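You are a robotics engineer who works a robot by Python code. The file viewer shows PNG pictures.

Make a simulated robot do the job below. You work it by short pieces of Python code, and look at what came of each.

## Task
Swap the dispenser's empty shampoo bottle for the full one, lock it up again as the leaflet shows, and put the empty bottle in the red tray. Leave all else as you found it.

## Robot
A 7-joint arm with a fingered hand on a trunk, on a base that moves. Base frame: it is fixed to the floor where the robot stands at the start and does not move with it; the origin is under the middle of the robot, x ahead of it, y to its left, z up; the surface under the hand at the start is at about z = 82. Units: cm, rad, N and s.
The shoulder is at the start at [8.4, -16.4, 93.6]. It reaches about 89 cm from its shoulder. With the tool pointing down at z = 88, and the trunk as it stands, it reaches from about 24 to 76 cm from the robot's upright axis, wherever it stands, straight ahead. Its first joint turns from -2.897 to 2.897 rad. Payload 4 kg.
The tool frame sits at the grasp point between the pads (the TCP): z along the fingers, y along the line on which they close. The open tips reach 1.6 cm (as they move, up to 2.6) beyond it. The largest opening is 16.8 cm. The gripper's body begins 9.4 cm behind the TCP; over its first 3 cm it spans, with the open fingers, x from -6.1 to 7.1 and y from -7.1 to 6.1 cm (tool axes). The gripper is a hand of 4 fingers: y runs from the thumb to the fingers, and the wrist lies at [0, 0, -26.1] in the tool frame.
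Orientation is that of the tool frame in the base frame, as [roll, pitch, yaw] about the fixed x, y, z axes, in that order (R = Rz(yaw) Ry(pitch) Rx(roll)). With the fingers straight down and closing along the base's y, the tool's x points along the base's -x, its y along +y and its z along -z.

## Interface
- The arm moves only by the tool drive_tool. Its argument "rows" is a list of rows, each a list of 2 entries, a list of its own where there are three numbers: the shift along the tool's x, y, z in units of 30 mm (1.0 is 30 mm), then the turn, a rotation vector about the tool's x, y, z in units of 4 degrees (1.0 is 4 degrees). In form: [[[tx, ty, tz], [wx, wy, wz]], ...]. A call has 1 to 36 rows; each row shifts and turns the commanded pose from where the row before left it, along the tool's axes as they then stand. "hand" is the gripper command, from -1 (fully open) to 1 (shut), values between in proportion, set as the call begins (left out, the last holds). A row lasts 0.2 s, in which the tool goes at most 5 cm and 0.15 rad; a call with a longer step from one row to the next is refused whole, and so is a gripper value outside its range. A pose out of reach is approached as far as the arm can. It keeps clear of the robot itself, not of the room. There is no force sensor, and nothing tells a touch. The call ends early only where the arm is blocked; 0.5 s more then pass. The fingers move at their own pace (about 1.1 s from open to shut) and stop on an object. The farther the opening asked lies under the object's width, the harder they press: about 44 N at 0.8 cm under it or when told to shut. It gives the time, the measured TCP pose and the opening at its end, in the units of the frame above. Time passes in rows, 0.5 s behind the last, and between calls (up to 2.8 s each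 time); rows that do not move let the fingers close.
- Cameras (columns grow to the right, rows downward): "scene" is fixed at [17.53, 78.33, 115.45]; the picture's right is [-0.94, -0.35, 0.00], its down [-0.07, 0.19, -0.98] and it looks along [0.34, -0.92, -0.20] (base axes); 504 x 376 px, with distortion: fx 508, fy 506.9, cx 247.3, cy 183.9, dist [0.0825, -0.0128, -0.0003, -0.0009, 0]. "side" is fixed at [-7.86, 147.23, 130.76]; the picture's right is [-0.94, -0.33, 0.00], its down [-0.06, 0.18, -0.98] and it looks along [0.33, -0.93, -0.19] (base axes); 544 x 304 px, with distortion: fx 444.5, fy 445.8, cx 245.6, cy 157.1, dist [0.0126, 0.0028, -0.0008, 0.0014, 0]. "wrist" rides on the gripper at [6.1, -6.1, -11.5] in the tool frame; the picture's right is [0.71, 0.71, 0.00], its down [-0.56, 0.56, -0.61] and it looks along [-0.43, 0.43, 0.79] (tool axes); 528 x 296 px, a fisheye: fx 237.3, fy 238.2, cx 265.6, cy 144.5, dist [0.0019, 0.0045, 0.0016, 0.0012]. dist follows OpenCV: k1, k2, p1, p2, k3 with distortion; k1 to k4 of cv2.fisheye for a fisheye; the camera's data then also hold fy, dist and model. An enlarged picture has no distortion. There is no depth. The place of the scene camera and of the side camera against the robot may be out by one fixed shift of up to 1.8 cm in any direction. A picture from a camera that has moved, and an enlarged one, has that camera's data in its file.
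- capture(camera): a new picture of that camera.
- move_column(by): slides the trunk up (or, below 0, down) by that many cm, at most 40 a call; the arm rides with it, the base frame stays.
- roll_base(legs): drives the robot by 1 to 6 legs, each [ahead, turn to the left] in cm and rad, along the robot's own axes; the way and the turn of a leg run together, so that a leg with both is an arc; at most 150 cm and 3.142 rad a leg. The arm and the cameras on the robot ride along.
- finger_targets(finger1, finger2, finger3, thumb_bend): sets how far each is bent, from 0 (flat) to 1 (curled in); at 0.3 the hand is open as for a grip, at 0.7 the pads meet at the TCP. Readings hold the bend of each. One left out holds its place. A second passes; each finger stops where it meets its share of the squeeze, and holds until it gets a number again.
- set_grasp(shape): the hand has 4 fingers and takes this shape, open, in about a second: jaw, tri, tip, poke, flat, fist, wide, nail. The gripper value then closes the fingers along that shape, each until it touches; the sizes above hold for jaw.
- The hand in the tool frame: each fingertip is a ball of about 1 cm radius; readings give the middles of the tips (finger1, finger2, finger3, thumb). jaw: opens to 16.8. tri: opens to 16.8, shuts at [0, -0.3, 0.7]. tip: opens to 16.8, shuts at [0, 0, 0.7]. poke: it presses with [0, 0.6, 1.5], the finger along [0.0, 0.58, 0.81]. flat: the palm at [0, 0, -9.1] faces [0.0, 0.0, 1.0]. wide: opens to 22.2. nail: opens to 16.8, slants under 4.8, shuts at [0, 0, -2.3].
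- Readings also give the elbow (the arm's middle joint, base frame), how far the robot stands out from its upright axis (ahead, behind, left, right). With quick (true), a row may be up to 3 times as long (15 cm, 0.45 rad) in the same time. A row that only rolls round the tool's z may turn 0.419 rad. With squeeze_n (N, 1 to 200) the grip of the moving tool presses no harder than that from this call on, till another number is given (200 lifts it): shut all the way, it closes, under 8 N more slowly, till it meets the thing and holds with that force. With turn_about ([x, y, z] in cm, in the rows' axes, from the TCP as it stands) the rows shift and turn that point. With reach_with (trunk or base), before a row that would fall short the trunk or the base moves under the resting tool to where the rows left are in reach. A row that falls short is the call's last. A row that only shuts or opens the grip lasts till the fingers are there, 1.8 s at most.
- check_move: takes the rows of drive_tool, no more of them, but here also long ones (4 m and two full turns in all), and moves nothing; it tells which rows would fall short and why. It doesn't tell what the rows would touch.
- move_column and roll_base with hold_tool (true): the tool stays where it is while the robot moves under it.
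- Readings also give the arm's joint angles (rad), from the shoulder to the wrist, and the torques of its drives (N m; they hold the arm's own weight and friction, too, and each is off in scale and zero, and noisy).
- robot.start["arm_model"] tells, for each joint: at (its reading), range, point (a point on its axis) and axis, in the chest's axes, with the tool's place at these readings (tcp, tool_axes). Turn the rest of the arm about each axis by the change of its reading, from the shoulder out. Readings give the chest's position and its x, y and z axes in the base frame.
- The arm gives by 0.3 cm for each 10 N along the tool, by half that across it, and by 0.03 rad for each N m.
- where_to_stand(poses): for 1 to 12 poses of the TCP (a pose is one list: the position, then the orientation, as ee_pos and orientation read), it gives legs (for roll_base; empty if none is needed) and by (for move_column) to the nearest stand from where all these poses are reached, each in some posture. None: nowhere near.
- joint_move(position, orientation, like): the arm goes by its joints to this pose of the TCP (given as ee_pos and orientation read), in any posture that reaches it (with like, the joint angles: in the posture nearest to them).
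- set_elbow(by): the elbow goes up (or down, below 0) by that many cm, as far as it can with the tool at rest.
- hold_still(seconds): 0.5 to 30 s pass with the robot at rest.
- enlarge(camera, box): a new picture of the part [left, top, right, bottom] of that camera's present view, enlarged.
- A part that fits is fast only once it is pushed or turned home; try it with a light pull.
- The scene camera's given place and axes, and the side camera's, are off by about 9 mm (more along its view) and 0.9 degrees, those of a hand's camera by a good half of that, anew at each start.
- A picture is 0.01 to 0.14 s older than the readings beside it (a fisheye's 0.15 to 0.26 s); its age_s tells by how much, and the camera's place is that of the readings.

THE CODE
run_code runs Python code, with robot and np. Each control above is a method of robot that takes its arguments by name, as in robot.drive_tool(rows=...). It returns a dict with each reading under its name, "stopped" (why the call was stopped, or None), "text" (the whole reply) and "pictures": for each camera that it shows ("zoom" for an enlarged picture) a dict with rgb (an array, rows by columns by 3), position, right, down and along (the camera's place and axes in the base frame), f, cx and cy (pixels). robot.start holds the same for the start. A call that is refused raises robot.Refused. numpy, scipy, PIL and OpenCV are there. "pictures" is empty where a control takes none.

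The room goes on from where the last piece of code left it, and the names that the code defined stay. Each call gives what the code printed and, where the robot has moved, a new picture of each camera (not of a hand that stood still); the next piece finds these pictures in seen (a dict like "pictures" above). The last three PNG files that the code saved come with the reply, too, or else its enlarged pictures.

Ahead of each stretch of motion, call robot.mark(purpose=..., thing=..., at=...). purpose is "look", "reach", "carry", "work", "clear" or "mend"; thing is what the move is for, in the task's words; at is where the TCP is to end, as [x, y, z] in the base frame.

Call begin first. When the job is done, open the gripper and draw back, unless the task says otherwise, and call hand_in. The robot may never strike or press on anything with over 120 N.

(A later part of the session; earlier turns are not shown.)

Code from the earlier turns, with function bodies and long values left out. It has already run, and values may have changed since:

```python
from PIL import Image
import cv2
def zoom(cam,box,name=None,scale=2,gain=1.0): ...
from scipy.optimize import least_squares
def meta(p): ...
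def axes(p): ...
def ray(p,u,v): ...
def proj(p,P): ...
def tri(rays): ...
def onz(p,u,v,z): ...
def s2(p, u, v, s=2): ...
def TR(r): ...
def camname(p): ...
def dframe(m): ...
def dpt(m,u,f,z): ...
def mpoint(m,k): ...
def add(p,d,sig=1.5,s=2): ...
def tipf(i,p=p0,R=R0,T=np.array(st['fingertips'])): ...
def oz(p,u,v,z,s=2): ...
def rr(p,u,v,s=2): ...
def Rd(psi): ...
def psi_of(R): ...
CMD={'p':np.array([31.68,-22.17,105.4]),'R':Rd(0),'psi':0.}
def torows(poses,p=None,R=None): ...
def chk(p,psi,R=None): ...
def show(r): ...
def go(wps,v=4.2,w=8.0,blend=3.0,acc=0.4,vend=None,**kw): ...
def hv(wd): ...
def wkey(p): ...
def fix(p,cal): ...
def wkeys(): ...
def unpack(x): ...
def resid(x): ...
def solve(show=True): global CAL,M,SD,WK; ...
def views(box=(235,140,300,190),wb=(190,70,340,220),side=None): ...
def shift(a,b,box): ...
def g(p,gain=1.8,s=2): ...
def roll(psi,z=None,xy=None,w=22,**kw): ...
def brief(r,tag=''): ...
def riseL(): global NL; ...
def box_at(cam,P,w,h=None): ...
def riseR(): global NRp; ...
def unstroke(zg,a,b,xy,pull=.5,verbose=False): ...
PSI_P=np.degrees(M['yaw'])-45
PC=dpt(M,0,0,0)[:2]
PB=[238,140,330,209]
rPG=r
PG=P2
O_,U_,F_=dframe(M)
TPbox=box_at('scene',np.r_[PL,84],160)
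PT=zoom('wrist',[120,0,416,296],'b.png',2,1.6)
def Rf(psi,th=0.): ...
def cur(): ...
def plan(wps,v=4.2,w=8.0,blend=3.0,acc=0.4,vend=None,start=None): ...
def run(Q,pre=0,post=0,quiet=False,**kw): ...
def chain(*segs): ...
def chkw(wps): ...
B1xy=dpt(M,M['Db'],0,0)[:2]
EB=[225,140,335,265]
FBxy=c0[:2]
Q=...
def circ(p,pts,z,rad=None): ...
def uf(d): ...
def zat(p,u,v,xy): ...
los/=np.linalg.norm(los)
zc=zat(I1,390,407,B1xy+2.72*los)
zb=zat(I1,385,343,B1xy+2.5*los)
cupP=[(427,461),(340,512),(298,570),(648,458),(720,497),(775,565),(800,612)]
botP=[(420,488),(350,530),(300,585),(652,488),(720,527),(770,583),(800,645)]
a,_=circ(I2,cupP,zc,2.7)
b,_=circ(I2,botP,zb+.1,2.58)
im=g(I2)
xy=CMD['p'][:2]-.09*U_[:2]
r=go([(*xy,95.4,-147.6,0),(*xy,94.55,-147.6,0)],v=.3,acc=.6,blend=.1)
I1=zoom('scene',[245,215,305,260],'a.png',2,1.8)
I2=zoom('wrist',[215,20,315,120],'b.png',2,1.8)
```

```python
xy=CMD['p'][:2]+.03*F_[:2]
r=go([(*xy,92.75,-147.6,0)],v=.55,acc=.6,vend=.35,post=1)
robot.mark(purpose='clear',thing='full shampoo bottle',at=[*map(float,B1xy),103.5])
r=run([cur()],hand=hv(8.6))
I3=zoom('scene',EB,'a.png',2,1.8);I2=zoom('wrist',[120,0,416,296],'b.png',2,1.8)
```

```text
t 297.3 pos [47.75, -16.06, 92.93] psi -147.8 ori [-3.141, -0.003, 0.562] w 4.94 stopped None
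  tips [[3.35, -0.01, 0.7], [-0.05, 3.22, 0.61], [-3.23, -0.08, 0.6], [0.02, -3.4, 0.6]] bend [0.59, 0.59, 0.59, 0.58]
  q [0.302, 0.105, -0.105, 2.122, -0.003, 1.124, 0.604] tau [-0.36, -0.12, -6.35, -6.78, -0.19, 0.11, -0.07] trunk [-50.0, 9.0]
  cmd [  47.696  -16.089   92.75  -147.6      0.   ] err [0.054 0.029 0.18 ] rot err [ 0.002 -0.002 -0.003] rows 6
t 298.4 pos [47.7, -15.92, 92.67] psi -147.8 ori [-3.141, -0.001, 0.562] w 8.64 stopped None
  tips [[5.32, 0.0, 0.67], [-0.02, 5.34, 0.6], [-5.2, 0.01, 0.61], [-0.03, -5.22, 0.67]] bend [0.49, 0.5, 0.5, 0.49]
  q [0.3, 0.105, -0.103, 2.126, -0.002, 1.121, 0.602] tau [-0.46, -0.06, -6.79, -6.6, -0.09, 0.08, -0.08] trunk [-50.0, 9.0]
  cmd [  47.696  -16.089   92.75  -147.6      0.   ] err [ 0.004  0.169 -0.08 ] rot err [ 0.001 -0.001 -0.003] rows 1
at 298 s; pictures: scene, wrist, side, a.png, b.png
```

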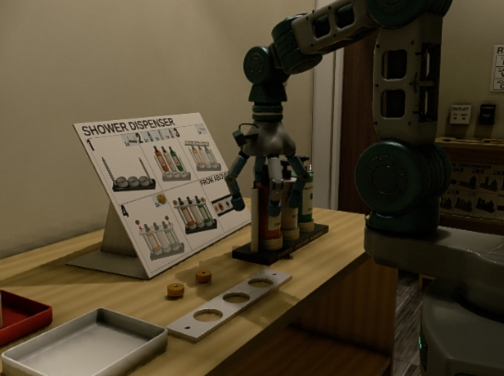

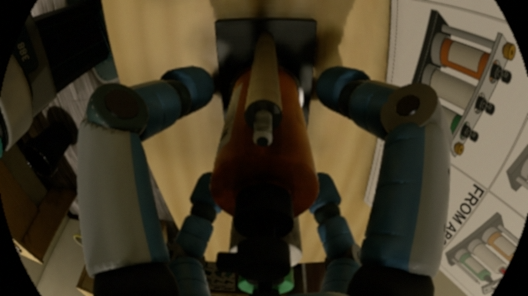

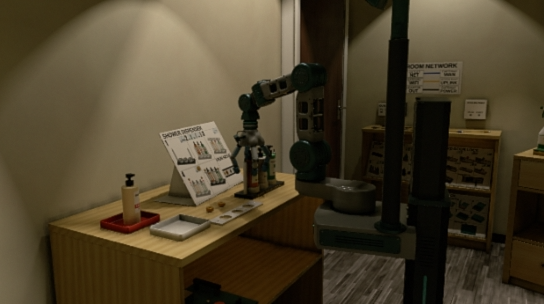

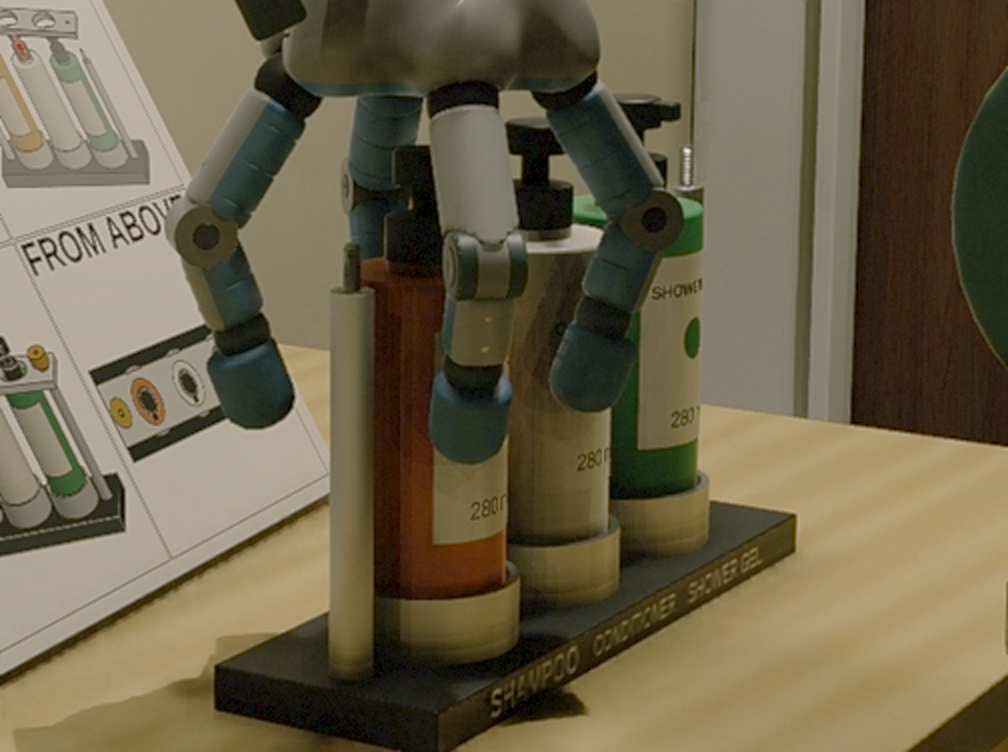

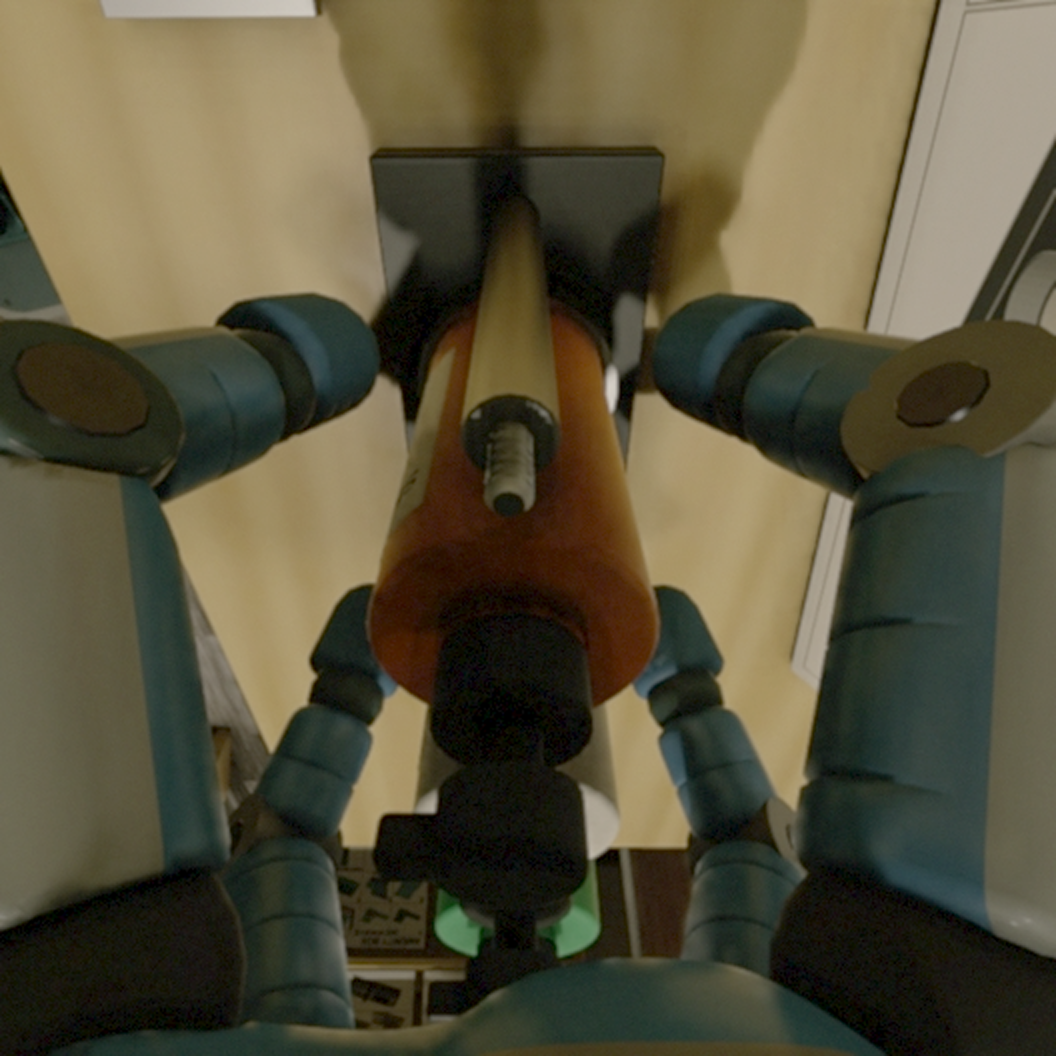

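```python
zp=M['Z']+M['Tp']
def hole_c(p,pts,z):
    P=np.array([oz(p,u,v,z)[:2] for u,v in pts]);s=least_squares(lambda x:np.linalg.norm(P-x[:2],axis=1)-x[2],np.r_[P.mean(0),2.]);return s.x
h=hole_c(PT,[(425,505),(601,505),(513,433),(513,574)],zp);print(h)
e=[oz(PT,*a,zp) for a in[(260,406),(780,408),(180,592),(850,594)]];print(np.degrees(np.arctan2(*(e[1]-e[0])[1::-1])),np.degrees(np.arctan2(*(e[3]-e[2])[1::-1])),np.mean(e,axis=0))
PL2=h[:2]
CMD['p']=CMD['p']+[.05,.03,0]
robot.mark(purpose='reach',thing='top plate',at=[*map(float,PL2),83.85])
c=cur()
r=go([(c[0],c[1],104.5,-147.6,0),(*dpt(M,26,7,0)[:2],103,-80,0),(*PL2,95,PSI_P,0),(*PL2,84.6,PSI_P,0)],v=4,acc=.3,vend=.2,blend=3,hand=hv(10.6),post=1)
K1=zoom('scene',TPbox,'a.png',2,1.8);K2=zoom('wrist',[120,0,416,296],'b.png',2,1.6);SE=zoom('scene',PB,'c.png',2,1.8)
```

```text
[44.91   7.711  2.14 ]
77.19429406468582 77.2090383247032 [44.966  7.811 82.691]
t 302.8 pos [44.81, 7.58, 84.69] psi -57.62 ori [-3.141, 0.002, 2.136] w 10.49 stopped None
  tips [[6.21, -0.06, 0.7], [0.03, 6.21, 0.64], [-6.19, 0.04, 0.77], [-0.05, -6.12, 0.65]] bend [0.45, 0.45, 0.45, 0.45]
  q [0.042, -0.407, -0.11, 2.45, 0.005, 0.799, -0.204] tau [0.2, -0.28, -5.78, -5.43, -0.03, 0.05, -0.1] trunk [-50.0, 9.0]
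  cmd [ 44.91    7.711  84.6   -57.6     0.   ] err [-0.1   -0.131  0.09 ] rot err [-0.002 -0.001 -0.   ] rows 21
at 303 s; pictures: scene, wrist, side, a.png, b.png, c.png
```

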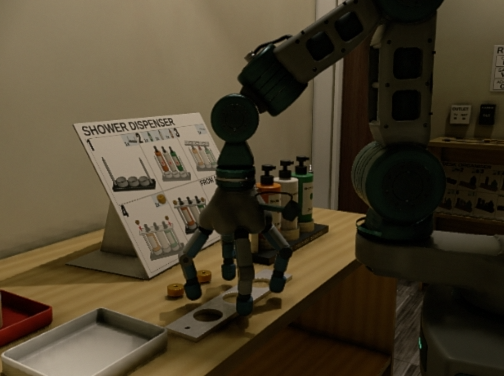

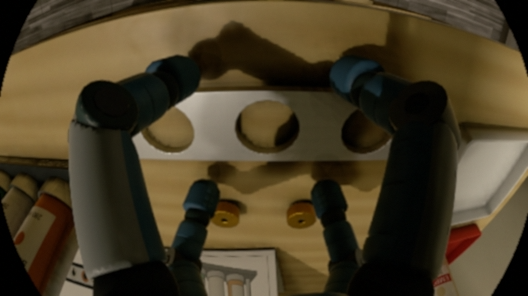

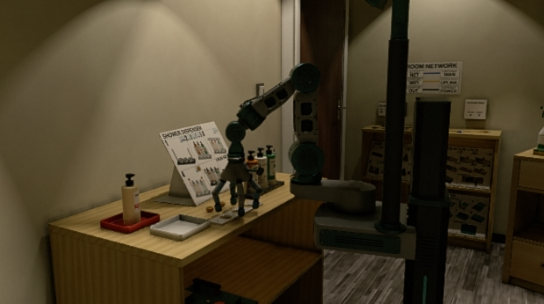

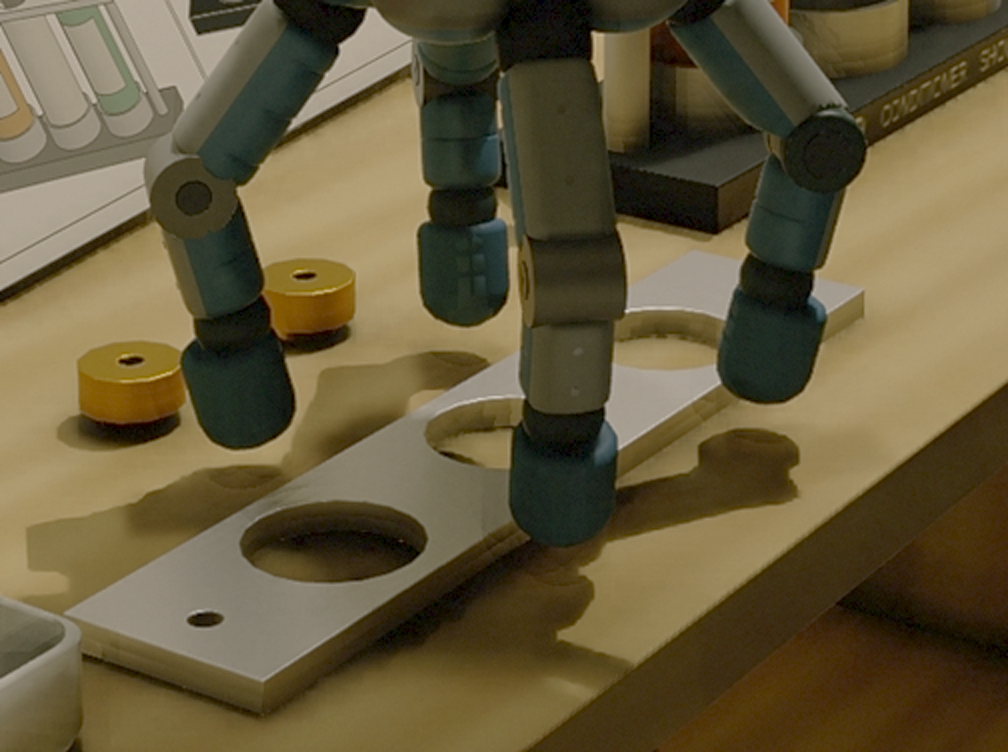

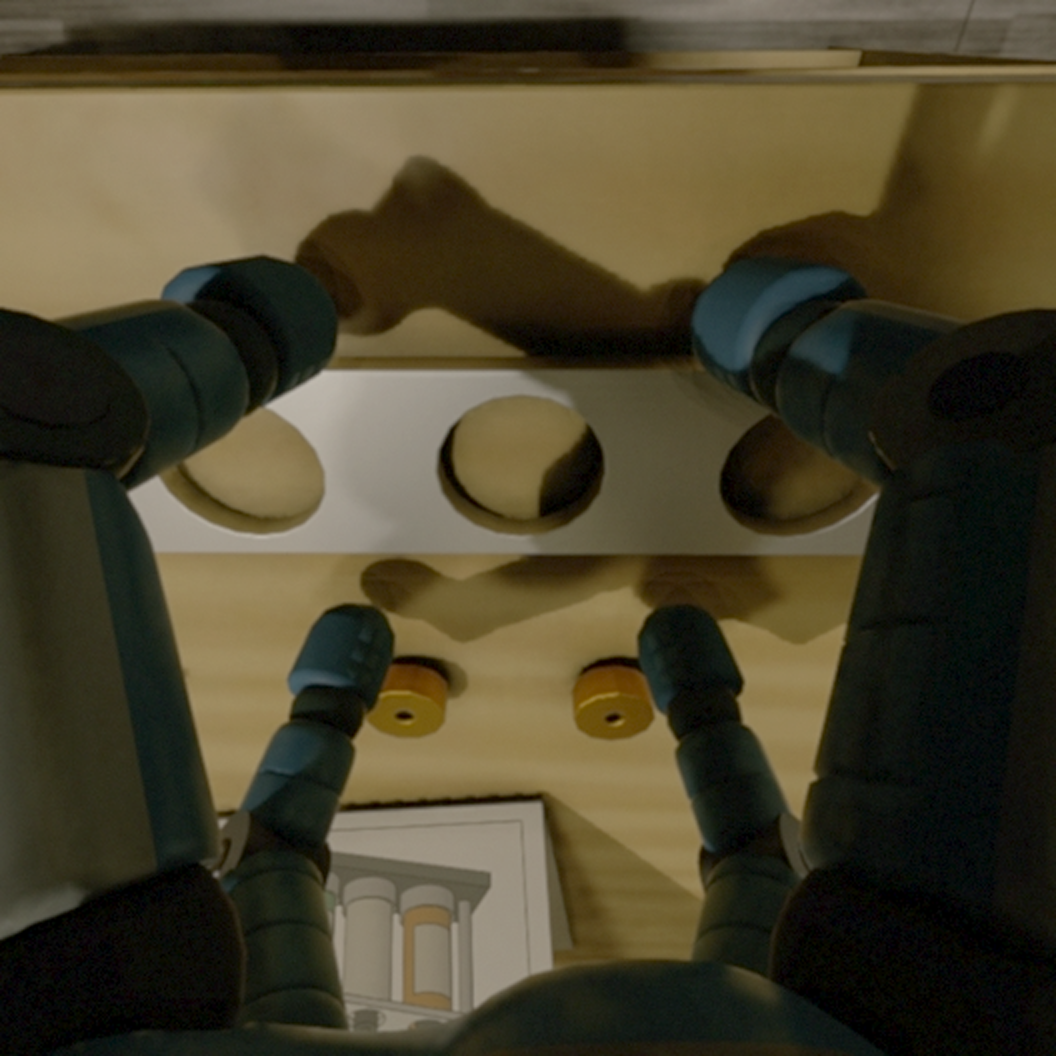

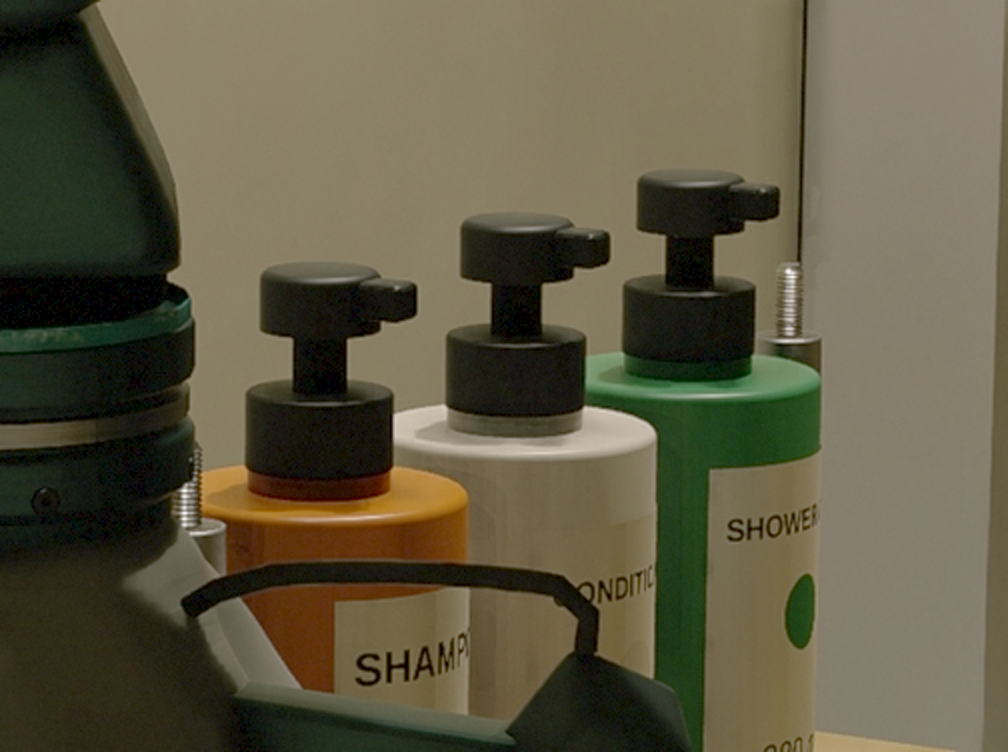

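```python
h=hole_c(K2,[(438,463),(605,463),(521,395),(521,534)],zp);print(h)
e=[oz(K2,*a,zp) for a in[(340,369),(690,369),(170,552),(855,556)]];ang=[np.degrees(np.arctan2(*(e[i+1]-e[i])[1::-1])) for i in(0,2)];print(ang)
CMD['p']=np.array(r['ee_pos'])
PL2=h[:2];psi2=np.mean(ang)-135;print(uf(PL2-CMD['p'][:2]),psi2)
r=go([(*PL2,84.4,psi2,0),(*PL2,83.85,psi2,0)],v=.4,acc=.6,blend=.1,post=1,hand=hv(9.8))
```

```text
[44.512  7.904  2.08 ]
[np.float64(77.61068791722887), np.float64(77.23984458505223)]
[0.252 0.361] -57.574733748859444
t 303.8 pos [44.51, 7.99, 83.83] psi -57.62 ori [3.14, 0.002, 2.136] w 9.65 stopped None
  tips [[5.81, 0.06, 0.77], [0.0, 5.79, 0.75], [-5.83, -0.02, 0.68], [0.04, -5.85, 0.55]] bend [0.47, 0.47, 0.47, 0.47]
  q [0.031, -0.408, -0.094, 2.473, 0.003, 0.761, -0.19] tau [-0.32, -0.08, -5.77, -5.33, -0.15, 0.14, -0.08] trunk [-50.0, 9.0]
  cmd [ 44.512   7.904  83.85  -57.575   0.   ] err [-0.002  0.086 -0.02 ] rot err [-0.001 -0.002 -0.001] rows 5
at 304 s; pictures: scene, wrist, side
```

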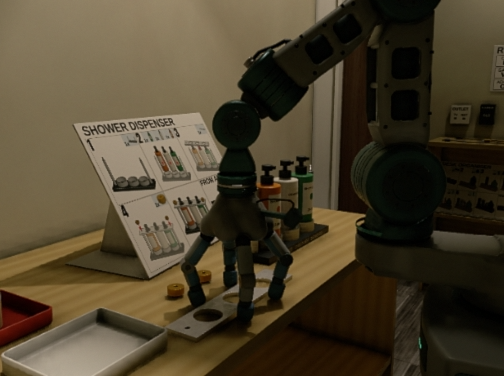

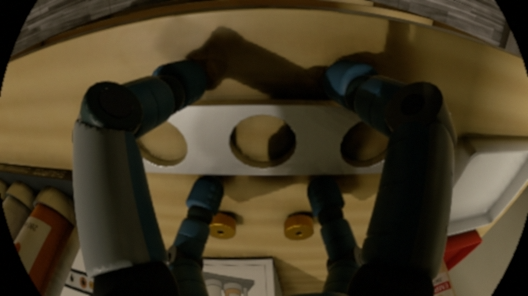

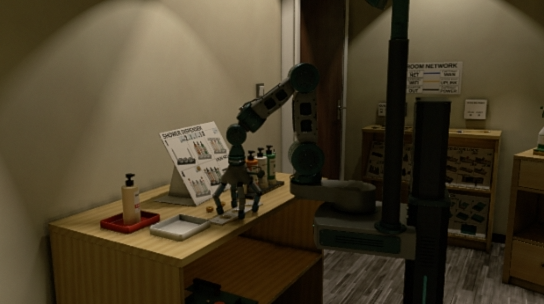

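```python
r=go([(*PL2,83.77,psi2,0)],v=.4,acc=1,quiet=True)
r=run([cur()],hand=1,squeeze_n=20,post=2)
K0=zoom('wrist',[120,0,416,296],'c.png',2,1.6)
robot.mark(purpose='carry',thing='top plate',at=[*map(float,PC),98.0])
r=go([(*PL2,84.5,psi2,0)],v=.3,acc=.6,post=1)
K1=zoom('scene',TPbox,'a.png',2,1.8);K2=zoom('wrist',[120,0,416,296],'b.png',2,1.6)
```

```text
t 305.7 pos [44.4, 8.0, 83.83] psi -57.62 ori [3.14, -0.001, 2.136] w 8.31 stopped None
  tips [[4.89, -0.02, 0.72], [0.03, 5.51, 0.73], [-5.44, 0.0, 0.71], [0.09, -4.9, 0.73]] bend [0.51, 0.48, 0.48, 0.51]
  q [0.035, -0.407, -0.093, 2.471, -0.003, 0.761, -0.19] tau [0.4, 0.18, -4.91, -5.02, 0.25, 0.07, -0.11] trunk [-50.0, 9.0]
  cmd [ 44.512   7.904  83.77  -57.575   0.   ] err [-0.112  0.096  0.06 ] rot err [ 0.002 -0.001 -0.001] rows 3
t 307.4 pos [44.57, 7.93, 84.33] psi -57.62 ori [3.139, 0.003, 2.136] w 6.91 stopped None
  tips [[3.94, 0.07, 0.56], [-0.04, 4.47, 0.6], [-4.58, 0.04, 0.59], [-0.04, -4.03, 0.6]] bend [0.56, 0.53, 0.53, 0.54]
  q [0.033, -0.408, -0.112, 2.464, 0.003, 0.787, -0.192] tau [-0.84, -0.08, -5.68, -6.05, -0.01, 0.03, -0.06] trunk [-50.0, 9.0]
  cmd [ 44.512   7.904  84.5   -57.575   0.   ] err [ 0.058  0.026 -0.17 ] rot err [-0.001 -0.004 -0.001] rows 5
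at 307 s; pictures: scene, wrist, side, c.png, a.png, b.png
```

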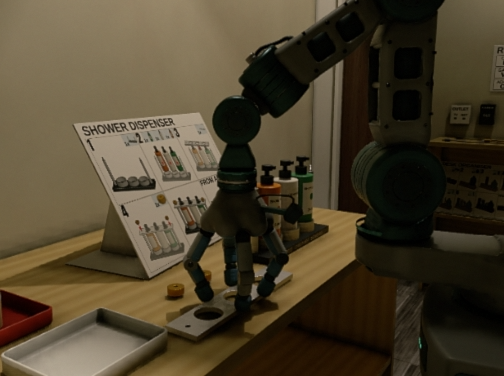

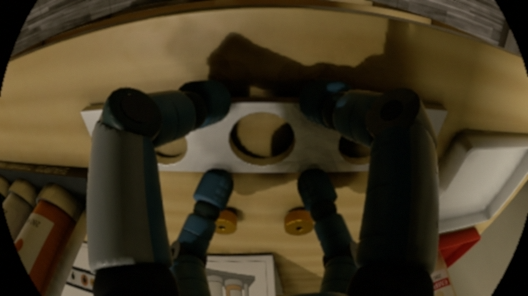

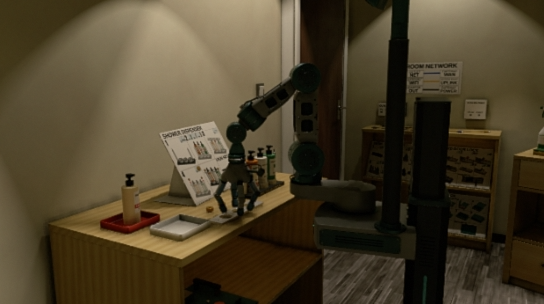

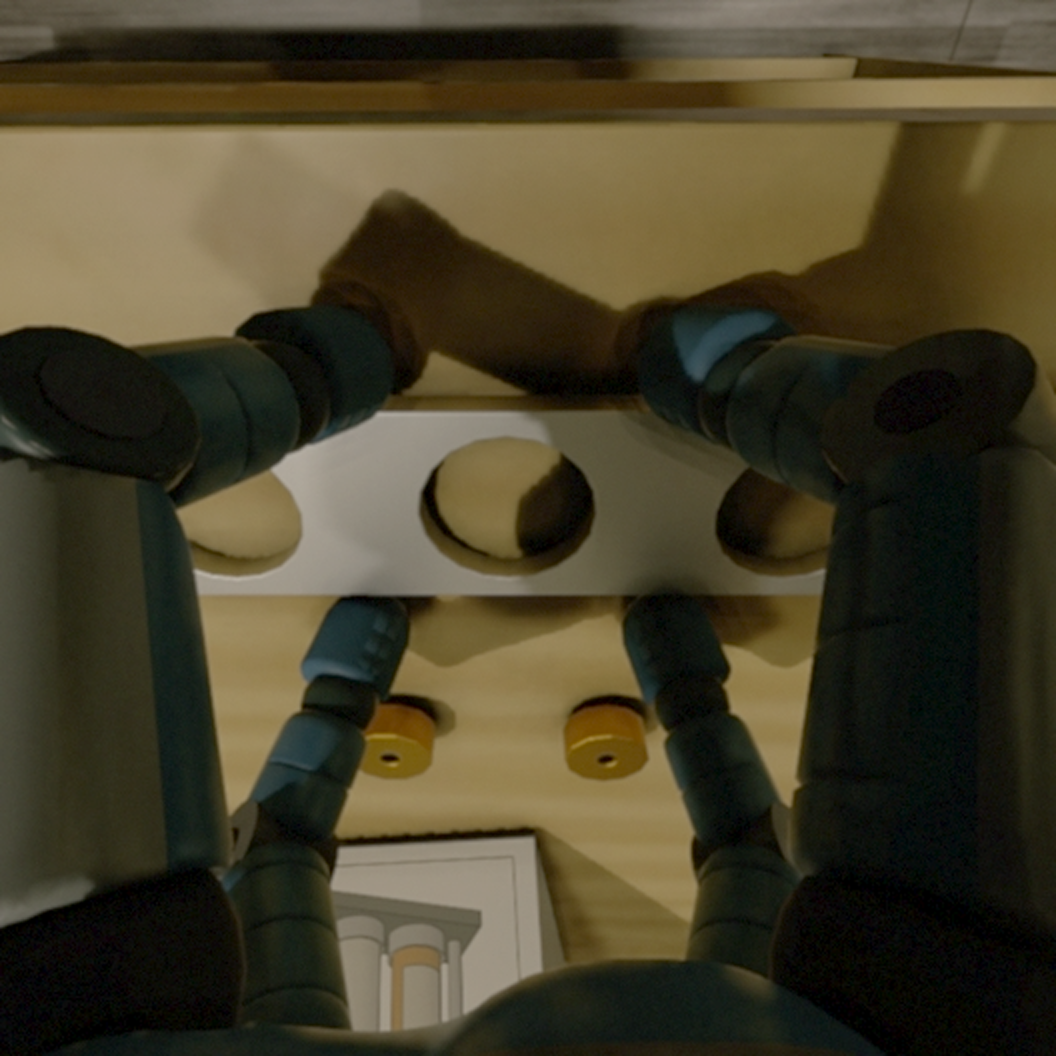

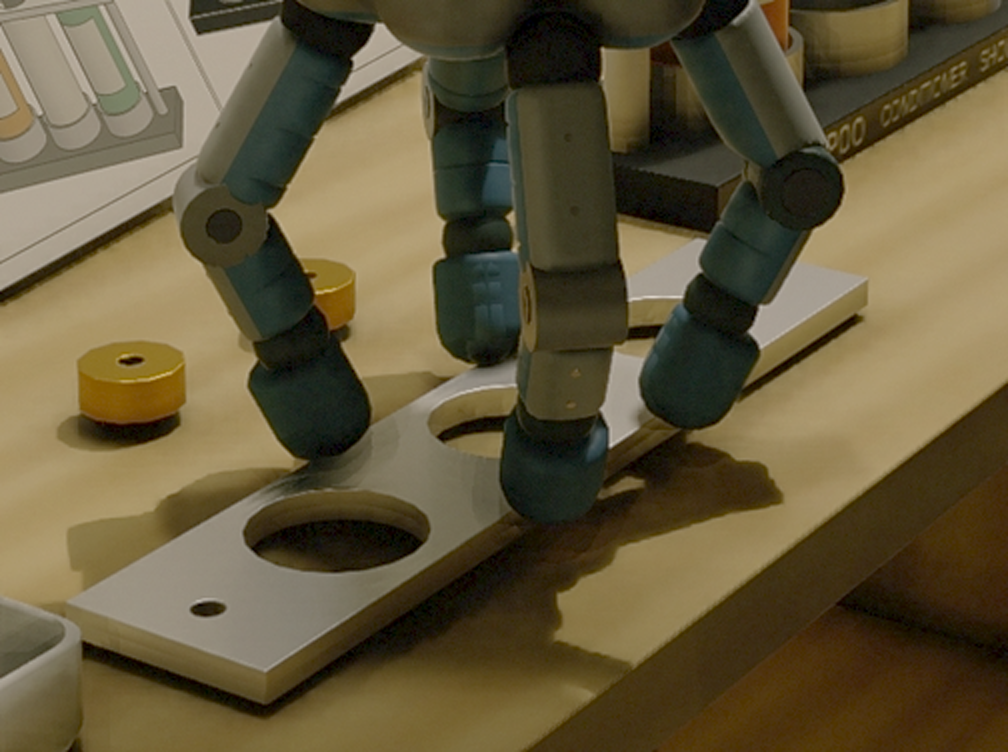

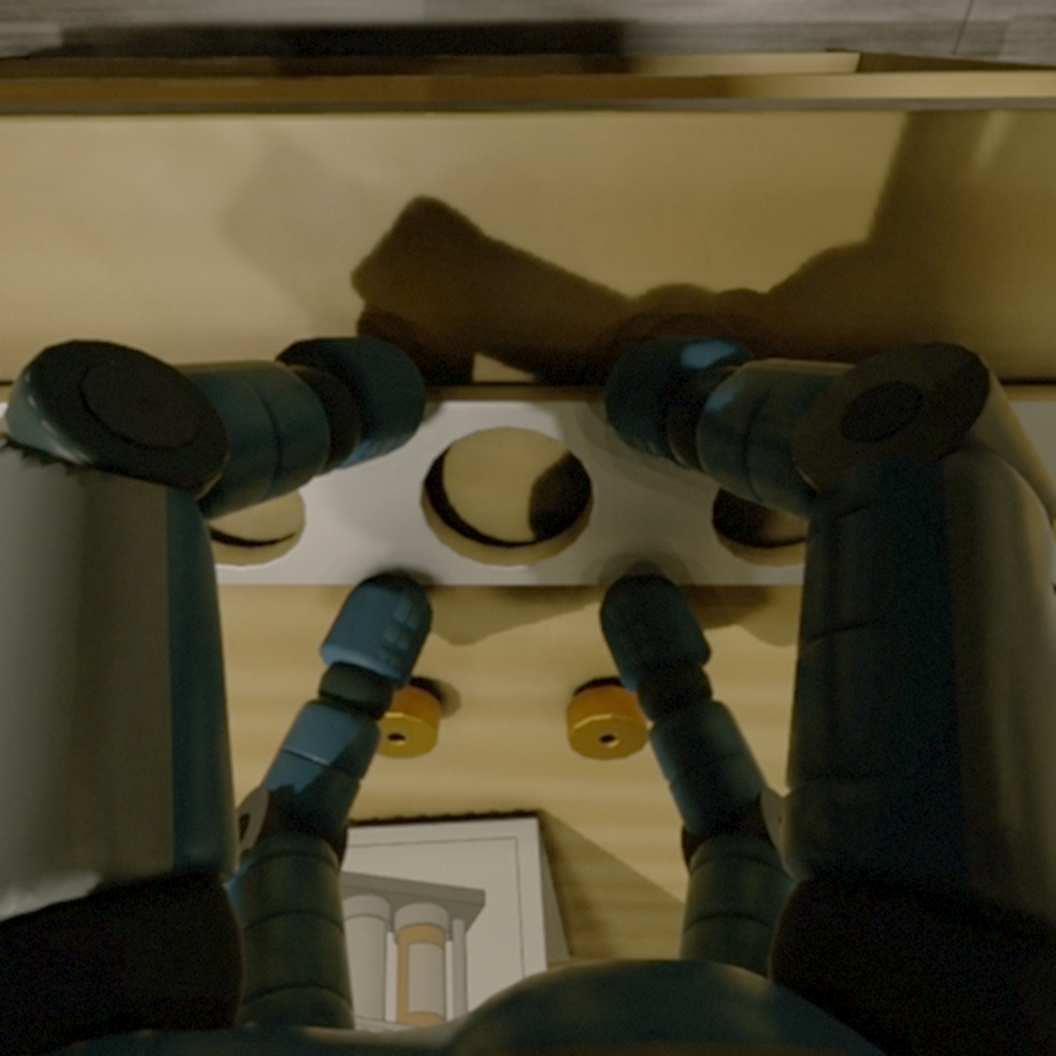

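```python
robot.mark(purpose='mend',thing='top plate',at=[*map(float,PL2),83.88])
xy=PL2-.14*U_[:2]
r=go([(*PL2,84.1,psi2,0)],v=.3,acc=.7,quiet=True)
r=run([cur()],hand=hv(8.5),quiet=True)
r=go([(*xy,83.86,psi2,0)],v=.3,acc=.7,post=1)
r=run([cur()],hand=1,squeeze_n=20,post=4)
K1=zoom('scene',TPbox,'a.png',2,1.8);K2=zoom('wrist',[120,0,416,296],'b.png',2,1.6)
```

```text
t 310.2 pos [44.61, 7.84, 83.87] psi -57.56 ori [3.138, 0.004, 2.137] w 8.54 stopped None
  tips [[5.21, 0.03, 0.69], [-0.05, 5.23, 0.71], [-5.29, 0.01, 0.74], [0.07, -5.14, 0.69]] bend [0.5, 0.49, 0.49, 0.5]
  q [0.035, -0.408, -0.094, 2.471, 0.005, 0.761, -0.197] tau [-0.47, -0.21, -5.47, -5.01, -0.11, 0.35, -0.05] trunk [-50.0, 9.0]
  cmd [ 44.482   7.768  83.86  -57.575   0.   ] err [0.128 0.072 0.01 ] rot err [-0.001 -0.005  0.   ] rows 3
t 311.7 pos [44.7, 7.83, 84.01] psi -57.56 ori [3.137, 0.006, 2.137] w 7.16 stopped None
  tips [[4.18, -0.05, 0.58], [-0.02, 4.43, 0.48], [-4.43, 0.0, 0.64], [0.0, -4.18, 0.47]] bend [0.55, 0.54, 0.54, 0.53]
  q [0.035, -0.408, -0.101, 2.466, 0.005, 0.771, -0.195] tau [-0.64, -0.18, -3.03, -4.07, -0.02, -0.13, -0.07] trunk [-50.0, 9.0]
  cmd [ 44.482   7.768  83.86  -57.575   0.   ] err [0.218 0.062 0.15 ] rot err [-0.003 -0.007  0.   ] rows 5
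at 312 s; pictures: scene, wrist, side, a.png, b.png
```

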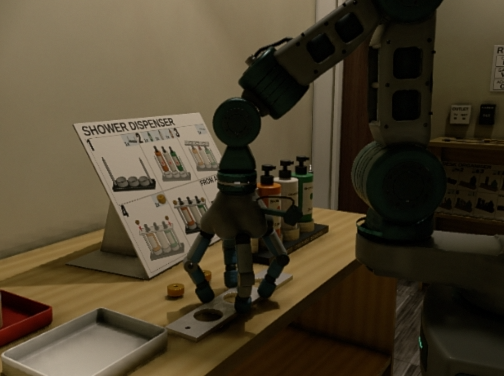

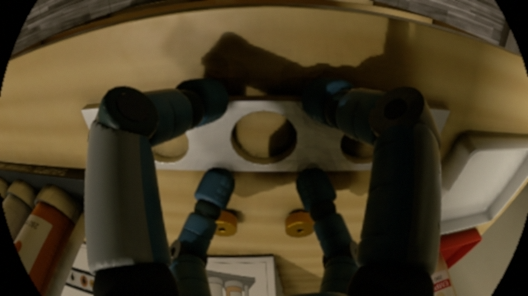

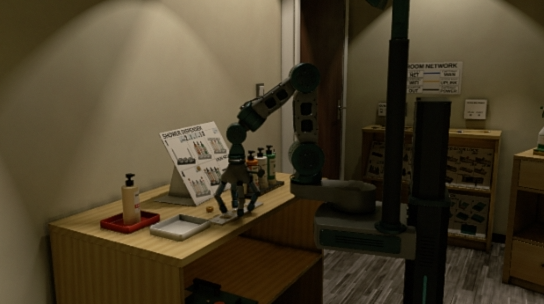

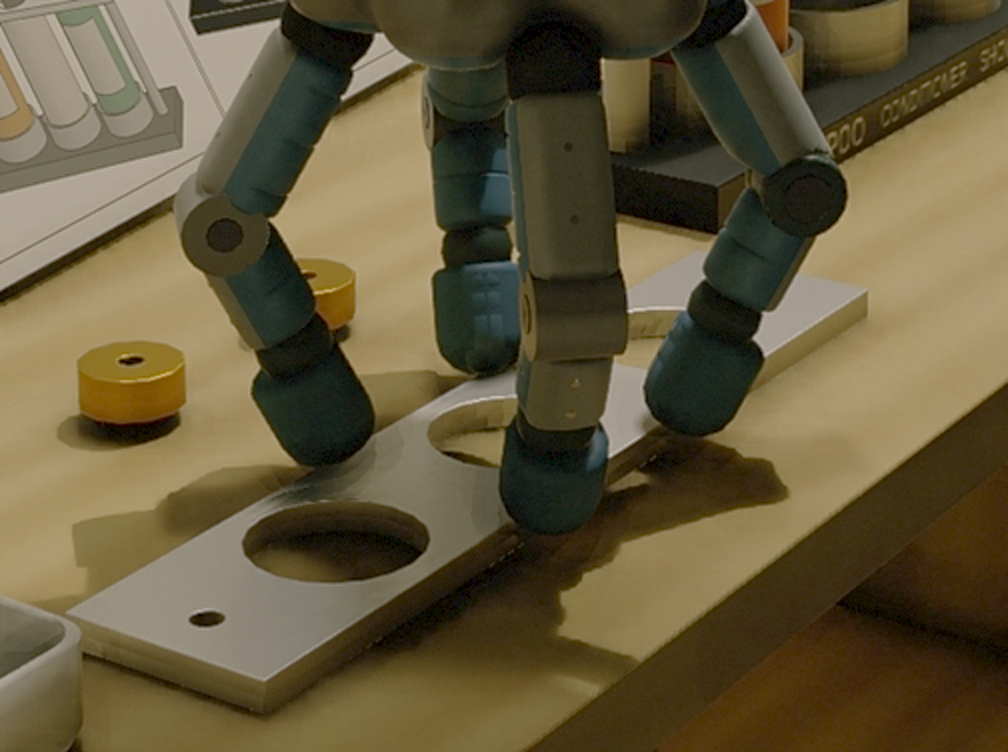

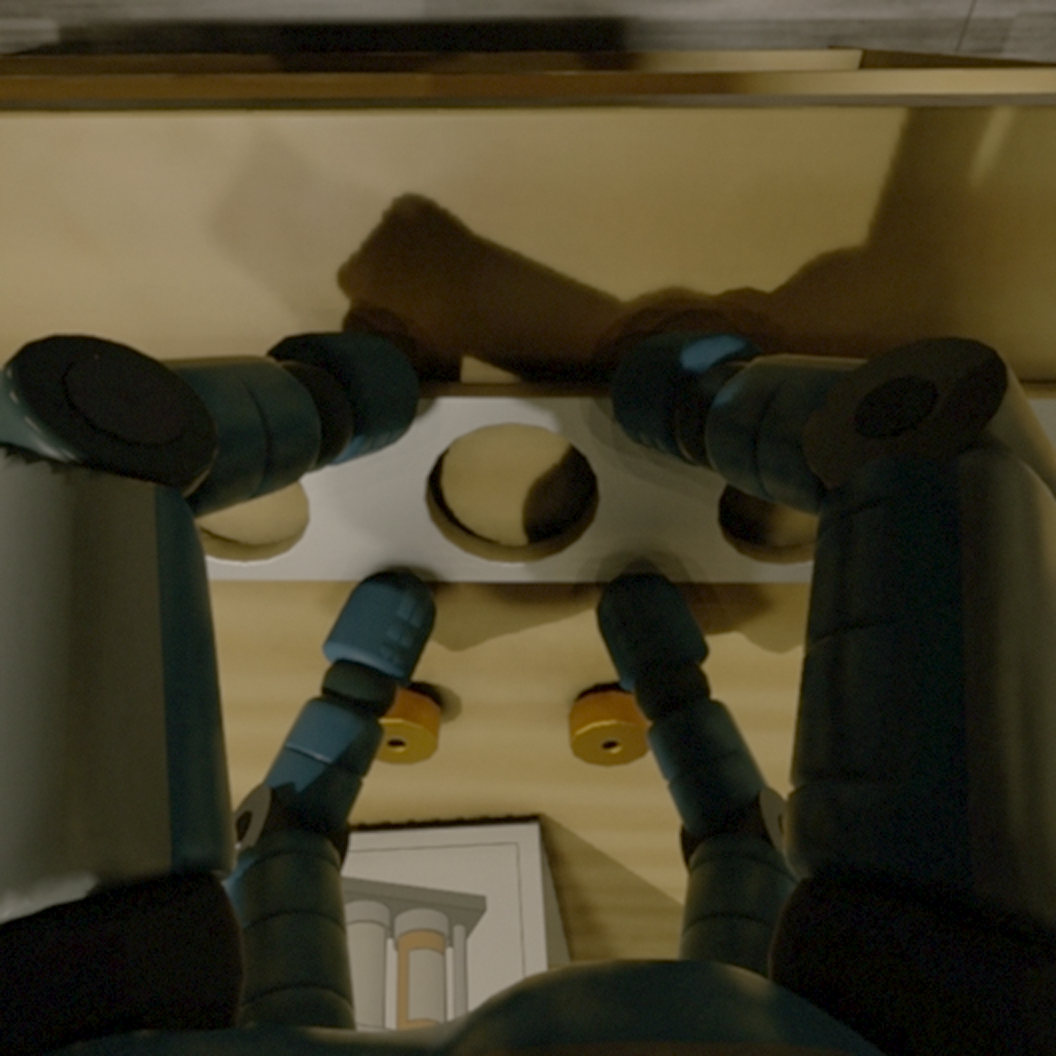

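```python
robot.mark(purpose='carry',thing='top plate',at=[*map(float,PC),98.0])
c=cur();r=go([(c[0],c[1],85.0,psi2,0)],v=.4,acc=.5,post=1)
WB=[225,100,305,180]
Wa=zoom('wrist',WB)
r=robot.hold_still(seconds=2);show(r)
Wb=zoom('wrist',WB)
Image.fromarray(np.hstack([g(Wa,1.6,1),g(Wb,1.6,1)])).save('b.png')
print(shift(Wa,Wb,(250,200,820,400)),shift(Wa,Wb,(380,800,700,960)))
K1=zoom('scene',[190,270,290,335],'a.png',2,2.2);K2=zoom('wrist',[120,0,416,296],'c.png',2,1.6)
```

```text
t 313.0 pos [44.61, 7.92, 84.9] psi -57.56 ori [3.138, 0.004, 2.137] w 6.91 stopped None
  tips [[4.18, -0.05, 0.58], [-0.03, 4.41, 0.63], [-4.43, 0.0, 0.64], [0.01, -4.08, 0.59]] bend [0.55, 0.54, 0.54, 0.54]
  q [0.035, -0.408, -0.129, 2.457, 0.005, 0.81, -0.195] tau [-0.42, 0.01, -5.61, -6.26, -0.12, -0.01, -0.09] trunk [-50.0, 9.0]
  cmd [ 44.482   7.768  85.    -57.575   0.   ] err [ 0.128  0.152 -0.1  ] rot err [-0.001 -0.005  0.   ] rows 5
t 315.0 pos [44.62, 7.92, 84.86] psi -57.56 ori [3.138, 0.004, 2.137] w 6.91 stopped None
  tips [[4.18, -0.05, 0.58], [-0.03, 4.41, 0.63], [-4.43, 0.0, 0.64], [0.01, -4.08, 0.59]] bend [0.55, 0.54, 0.54, 0.54]
  q [0.035, -0.408, -0.127, 2.457, 0.005, 0.81, -0.195] tau [-0.37, -0.04, -5.8, -6.1, -0.1, 0.1, -0.07] trunk [-50.0, 9.0]
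(1.5, -0.5, 0.999) (0.25, 0.0, 1.0)
at 315 s; pictures: scene, wrist, side, b.png, a.png, c.png
```

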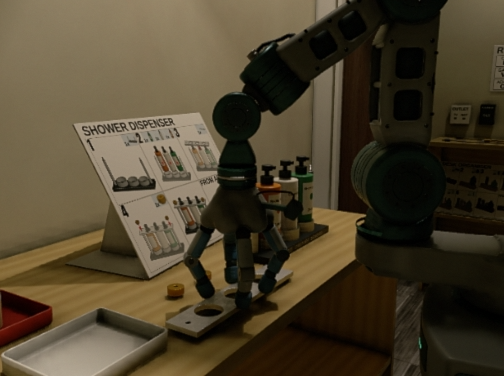

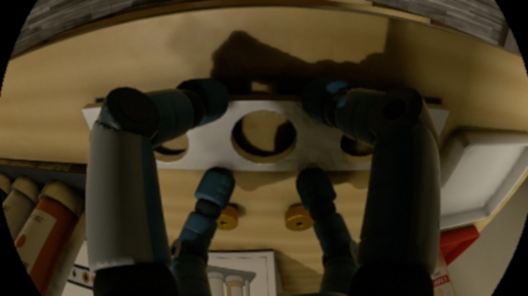

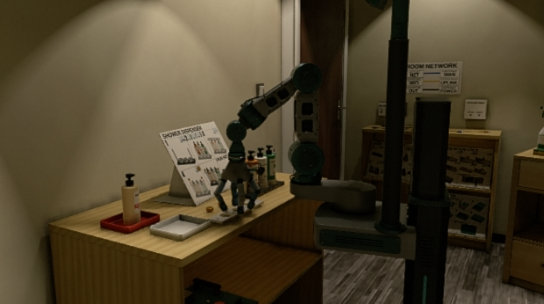

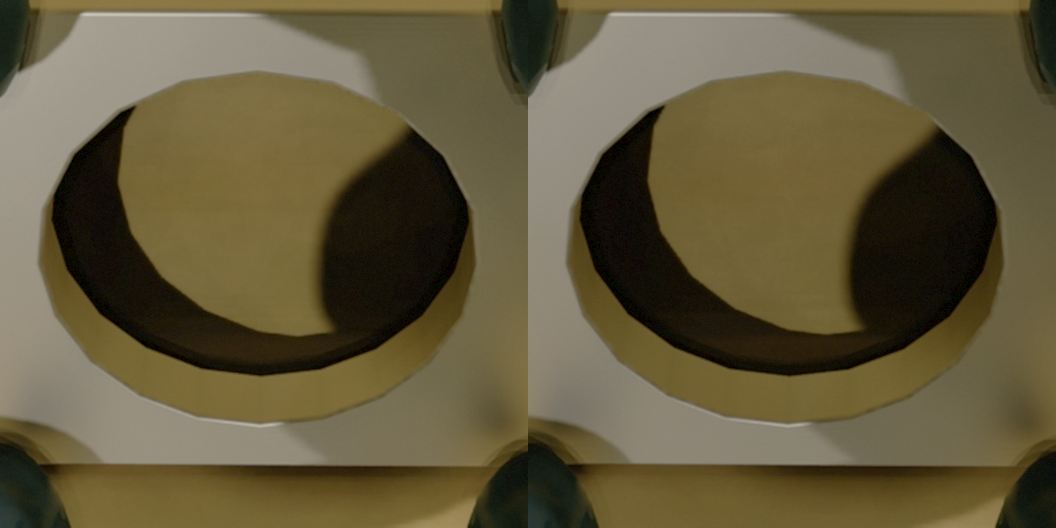

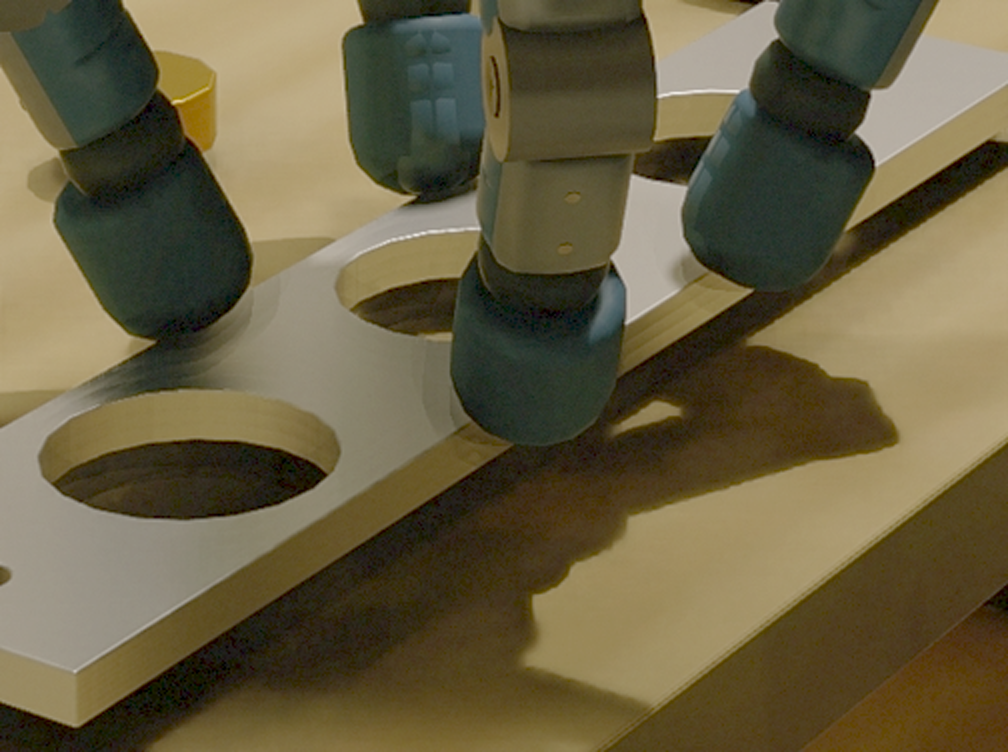

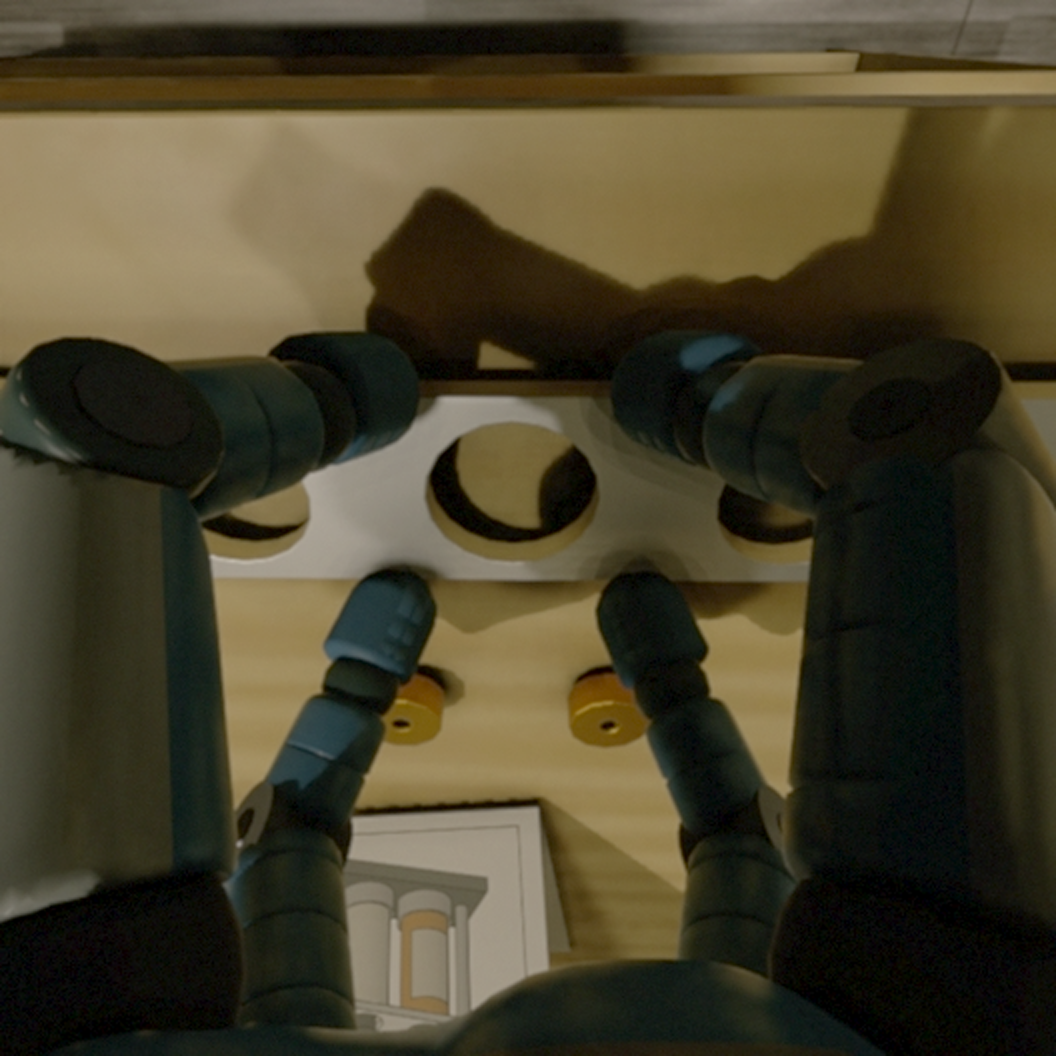

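```python
rW=r
def zplate(p,pts):
    zs=np.linspace(-2.2,-.3,96)+p_tcp[2];return zs[np.argmin([abs(hole_c(p,pts,z)[2]-2.125) for z in zs])]
p_tcp=np.array(r['ee_pos'])
hp=[(39*2,262*2),(476*2,262*2),(261*2,71*2),(261*2,425*2),(73*2,152*2),(448*2,152*2),(93*2,358*2),(425*2,358*2)]
for z in(1.3,1.4,1.5):print(z,hole_c(Wb,hp,p_tcp[2]-z))
h=hole_c(Wb,hp,p_tcp[2]-1.4);offP=h[:2]-p_tcp[:2];print('plate centre from TCP',uf(offP))
h0=hole_c(PG,[(427,512),(607,512),(517,440),(517,580)],96.87);print('first grip',h0,uf(h0[:2]-rPG['ee_pos'][:2]))
CMD['p']=np.r_[p_tcp[:2],CMD['p'][2]-.08]
tg=PC-offP+.3*F_[:2]
c=cur()
r=go([(c[0],c[1],92,psi2,0),(*dpt(M,29,3,0)[:2],104.3,PSI_P,0),(*tg,104.3,PSI_P,0),(*tg,102.7,PSI_P,0)],v=2.6,acc=.15,vend=.15,blend=4,post=1);rV=r
V1=zoom('scene',[232,135,332,210],'a.png',2,1.8);V2=zoom('wrist',[120,0,416,296],'b.png',2,1.6)
```

```text
1.3 [44.453  7.753  2.159]
1.4 [44.526  7.736  2.177]
1.5 [44.6    7.718  2.195]
plate centre from TCP [-0.2    0.051]
first grip [ 46.247 -23.064   2.165] [ 0.076 -0.083]
t 320.5 pos [45.98, -22.75, 102.85] psi -57.56 ori [-3.14, 0.003, 2.137] w 6.9 stopped None
  tips [[4.18, -0.05, 0.58], [-0.03, 4.41, 0.63], [-4.43, 0.0, 0.64], [0.01, -4.08, 0.59]] bend [0.55, 0.54, 0.54, 0.54]
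  q [0.654, -0.216, -0.106, 1.777, 0.003, 1.47, -1.009] tau [-0.48, -0.4, -7.7, -7.42, -0.03, 0.04, -0.14] trunk [-50.0, 9.0]
  cmd [ 45.974 -22.791 102.7   -57.6     0.   ] err [0.006 0.041 0.15 ] rot err [-0.003 -0.     0.001] rows 26
at 321 s; pictures: scene, wrist, side, a.png, b.png
```

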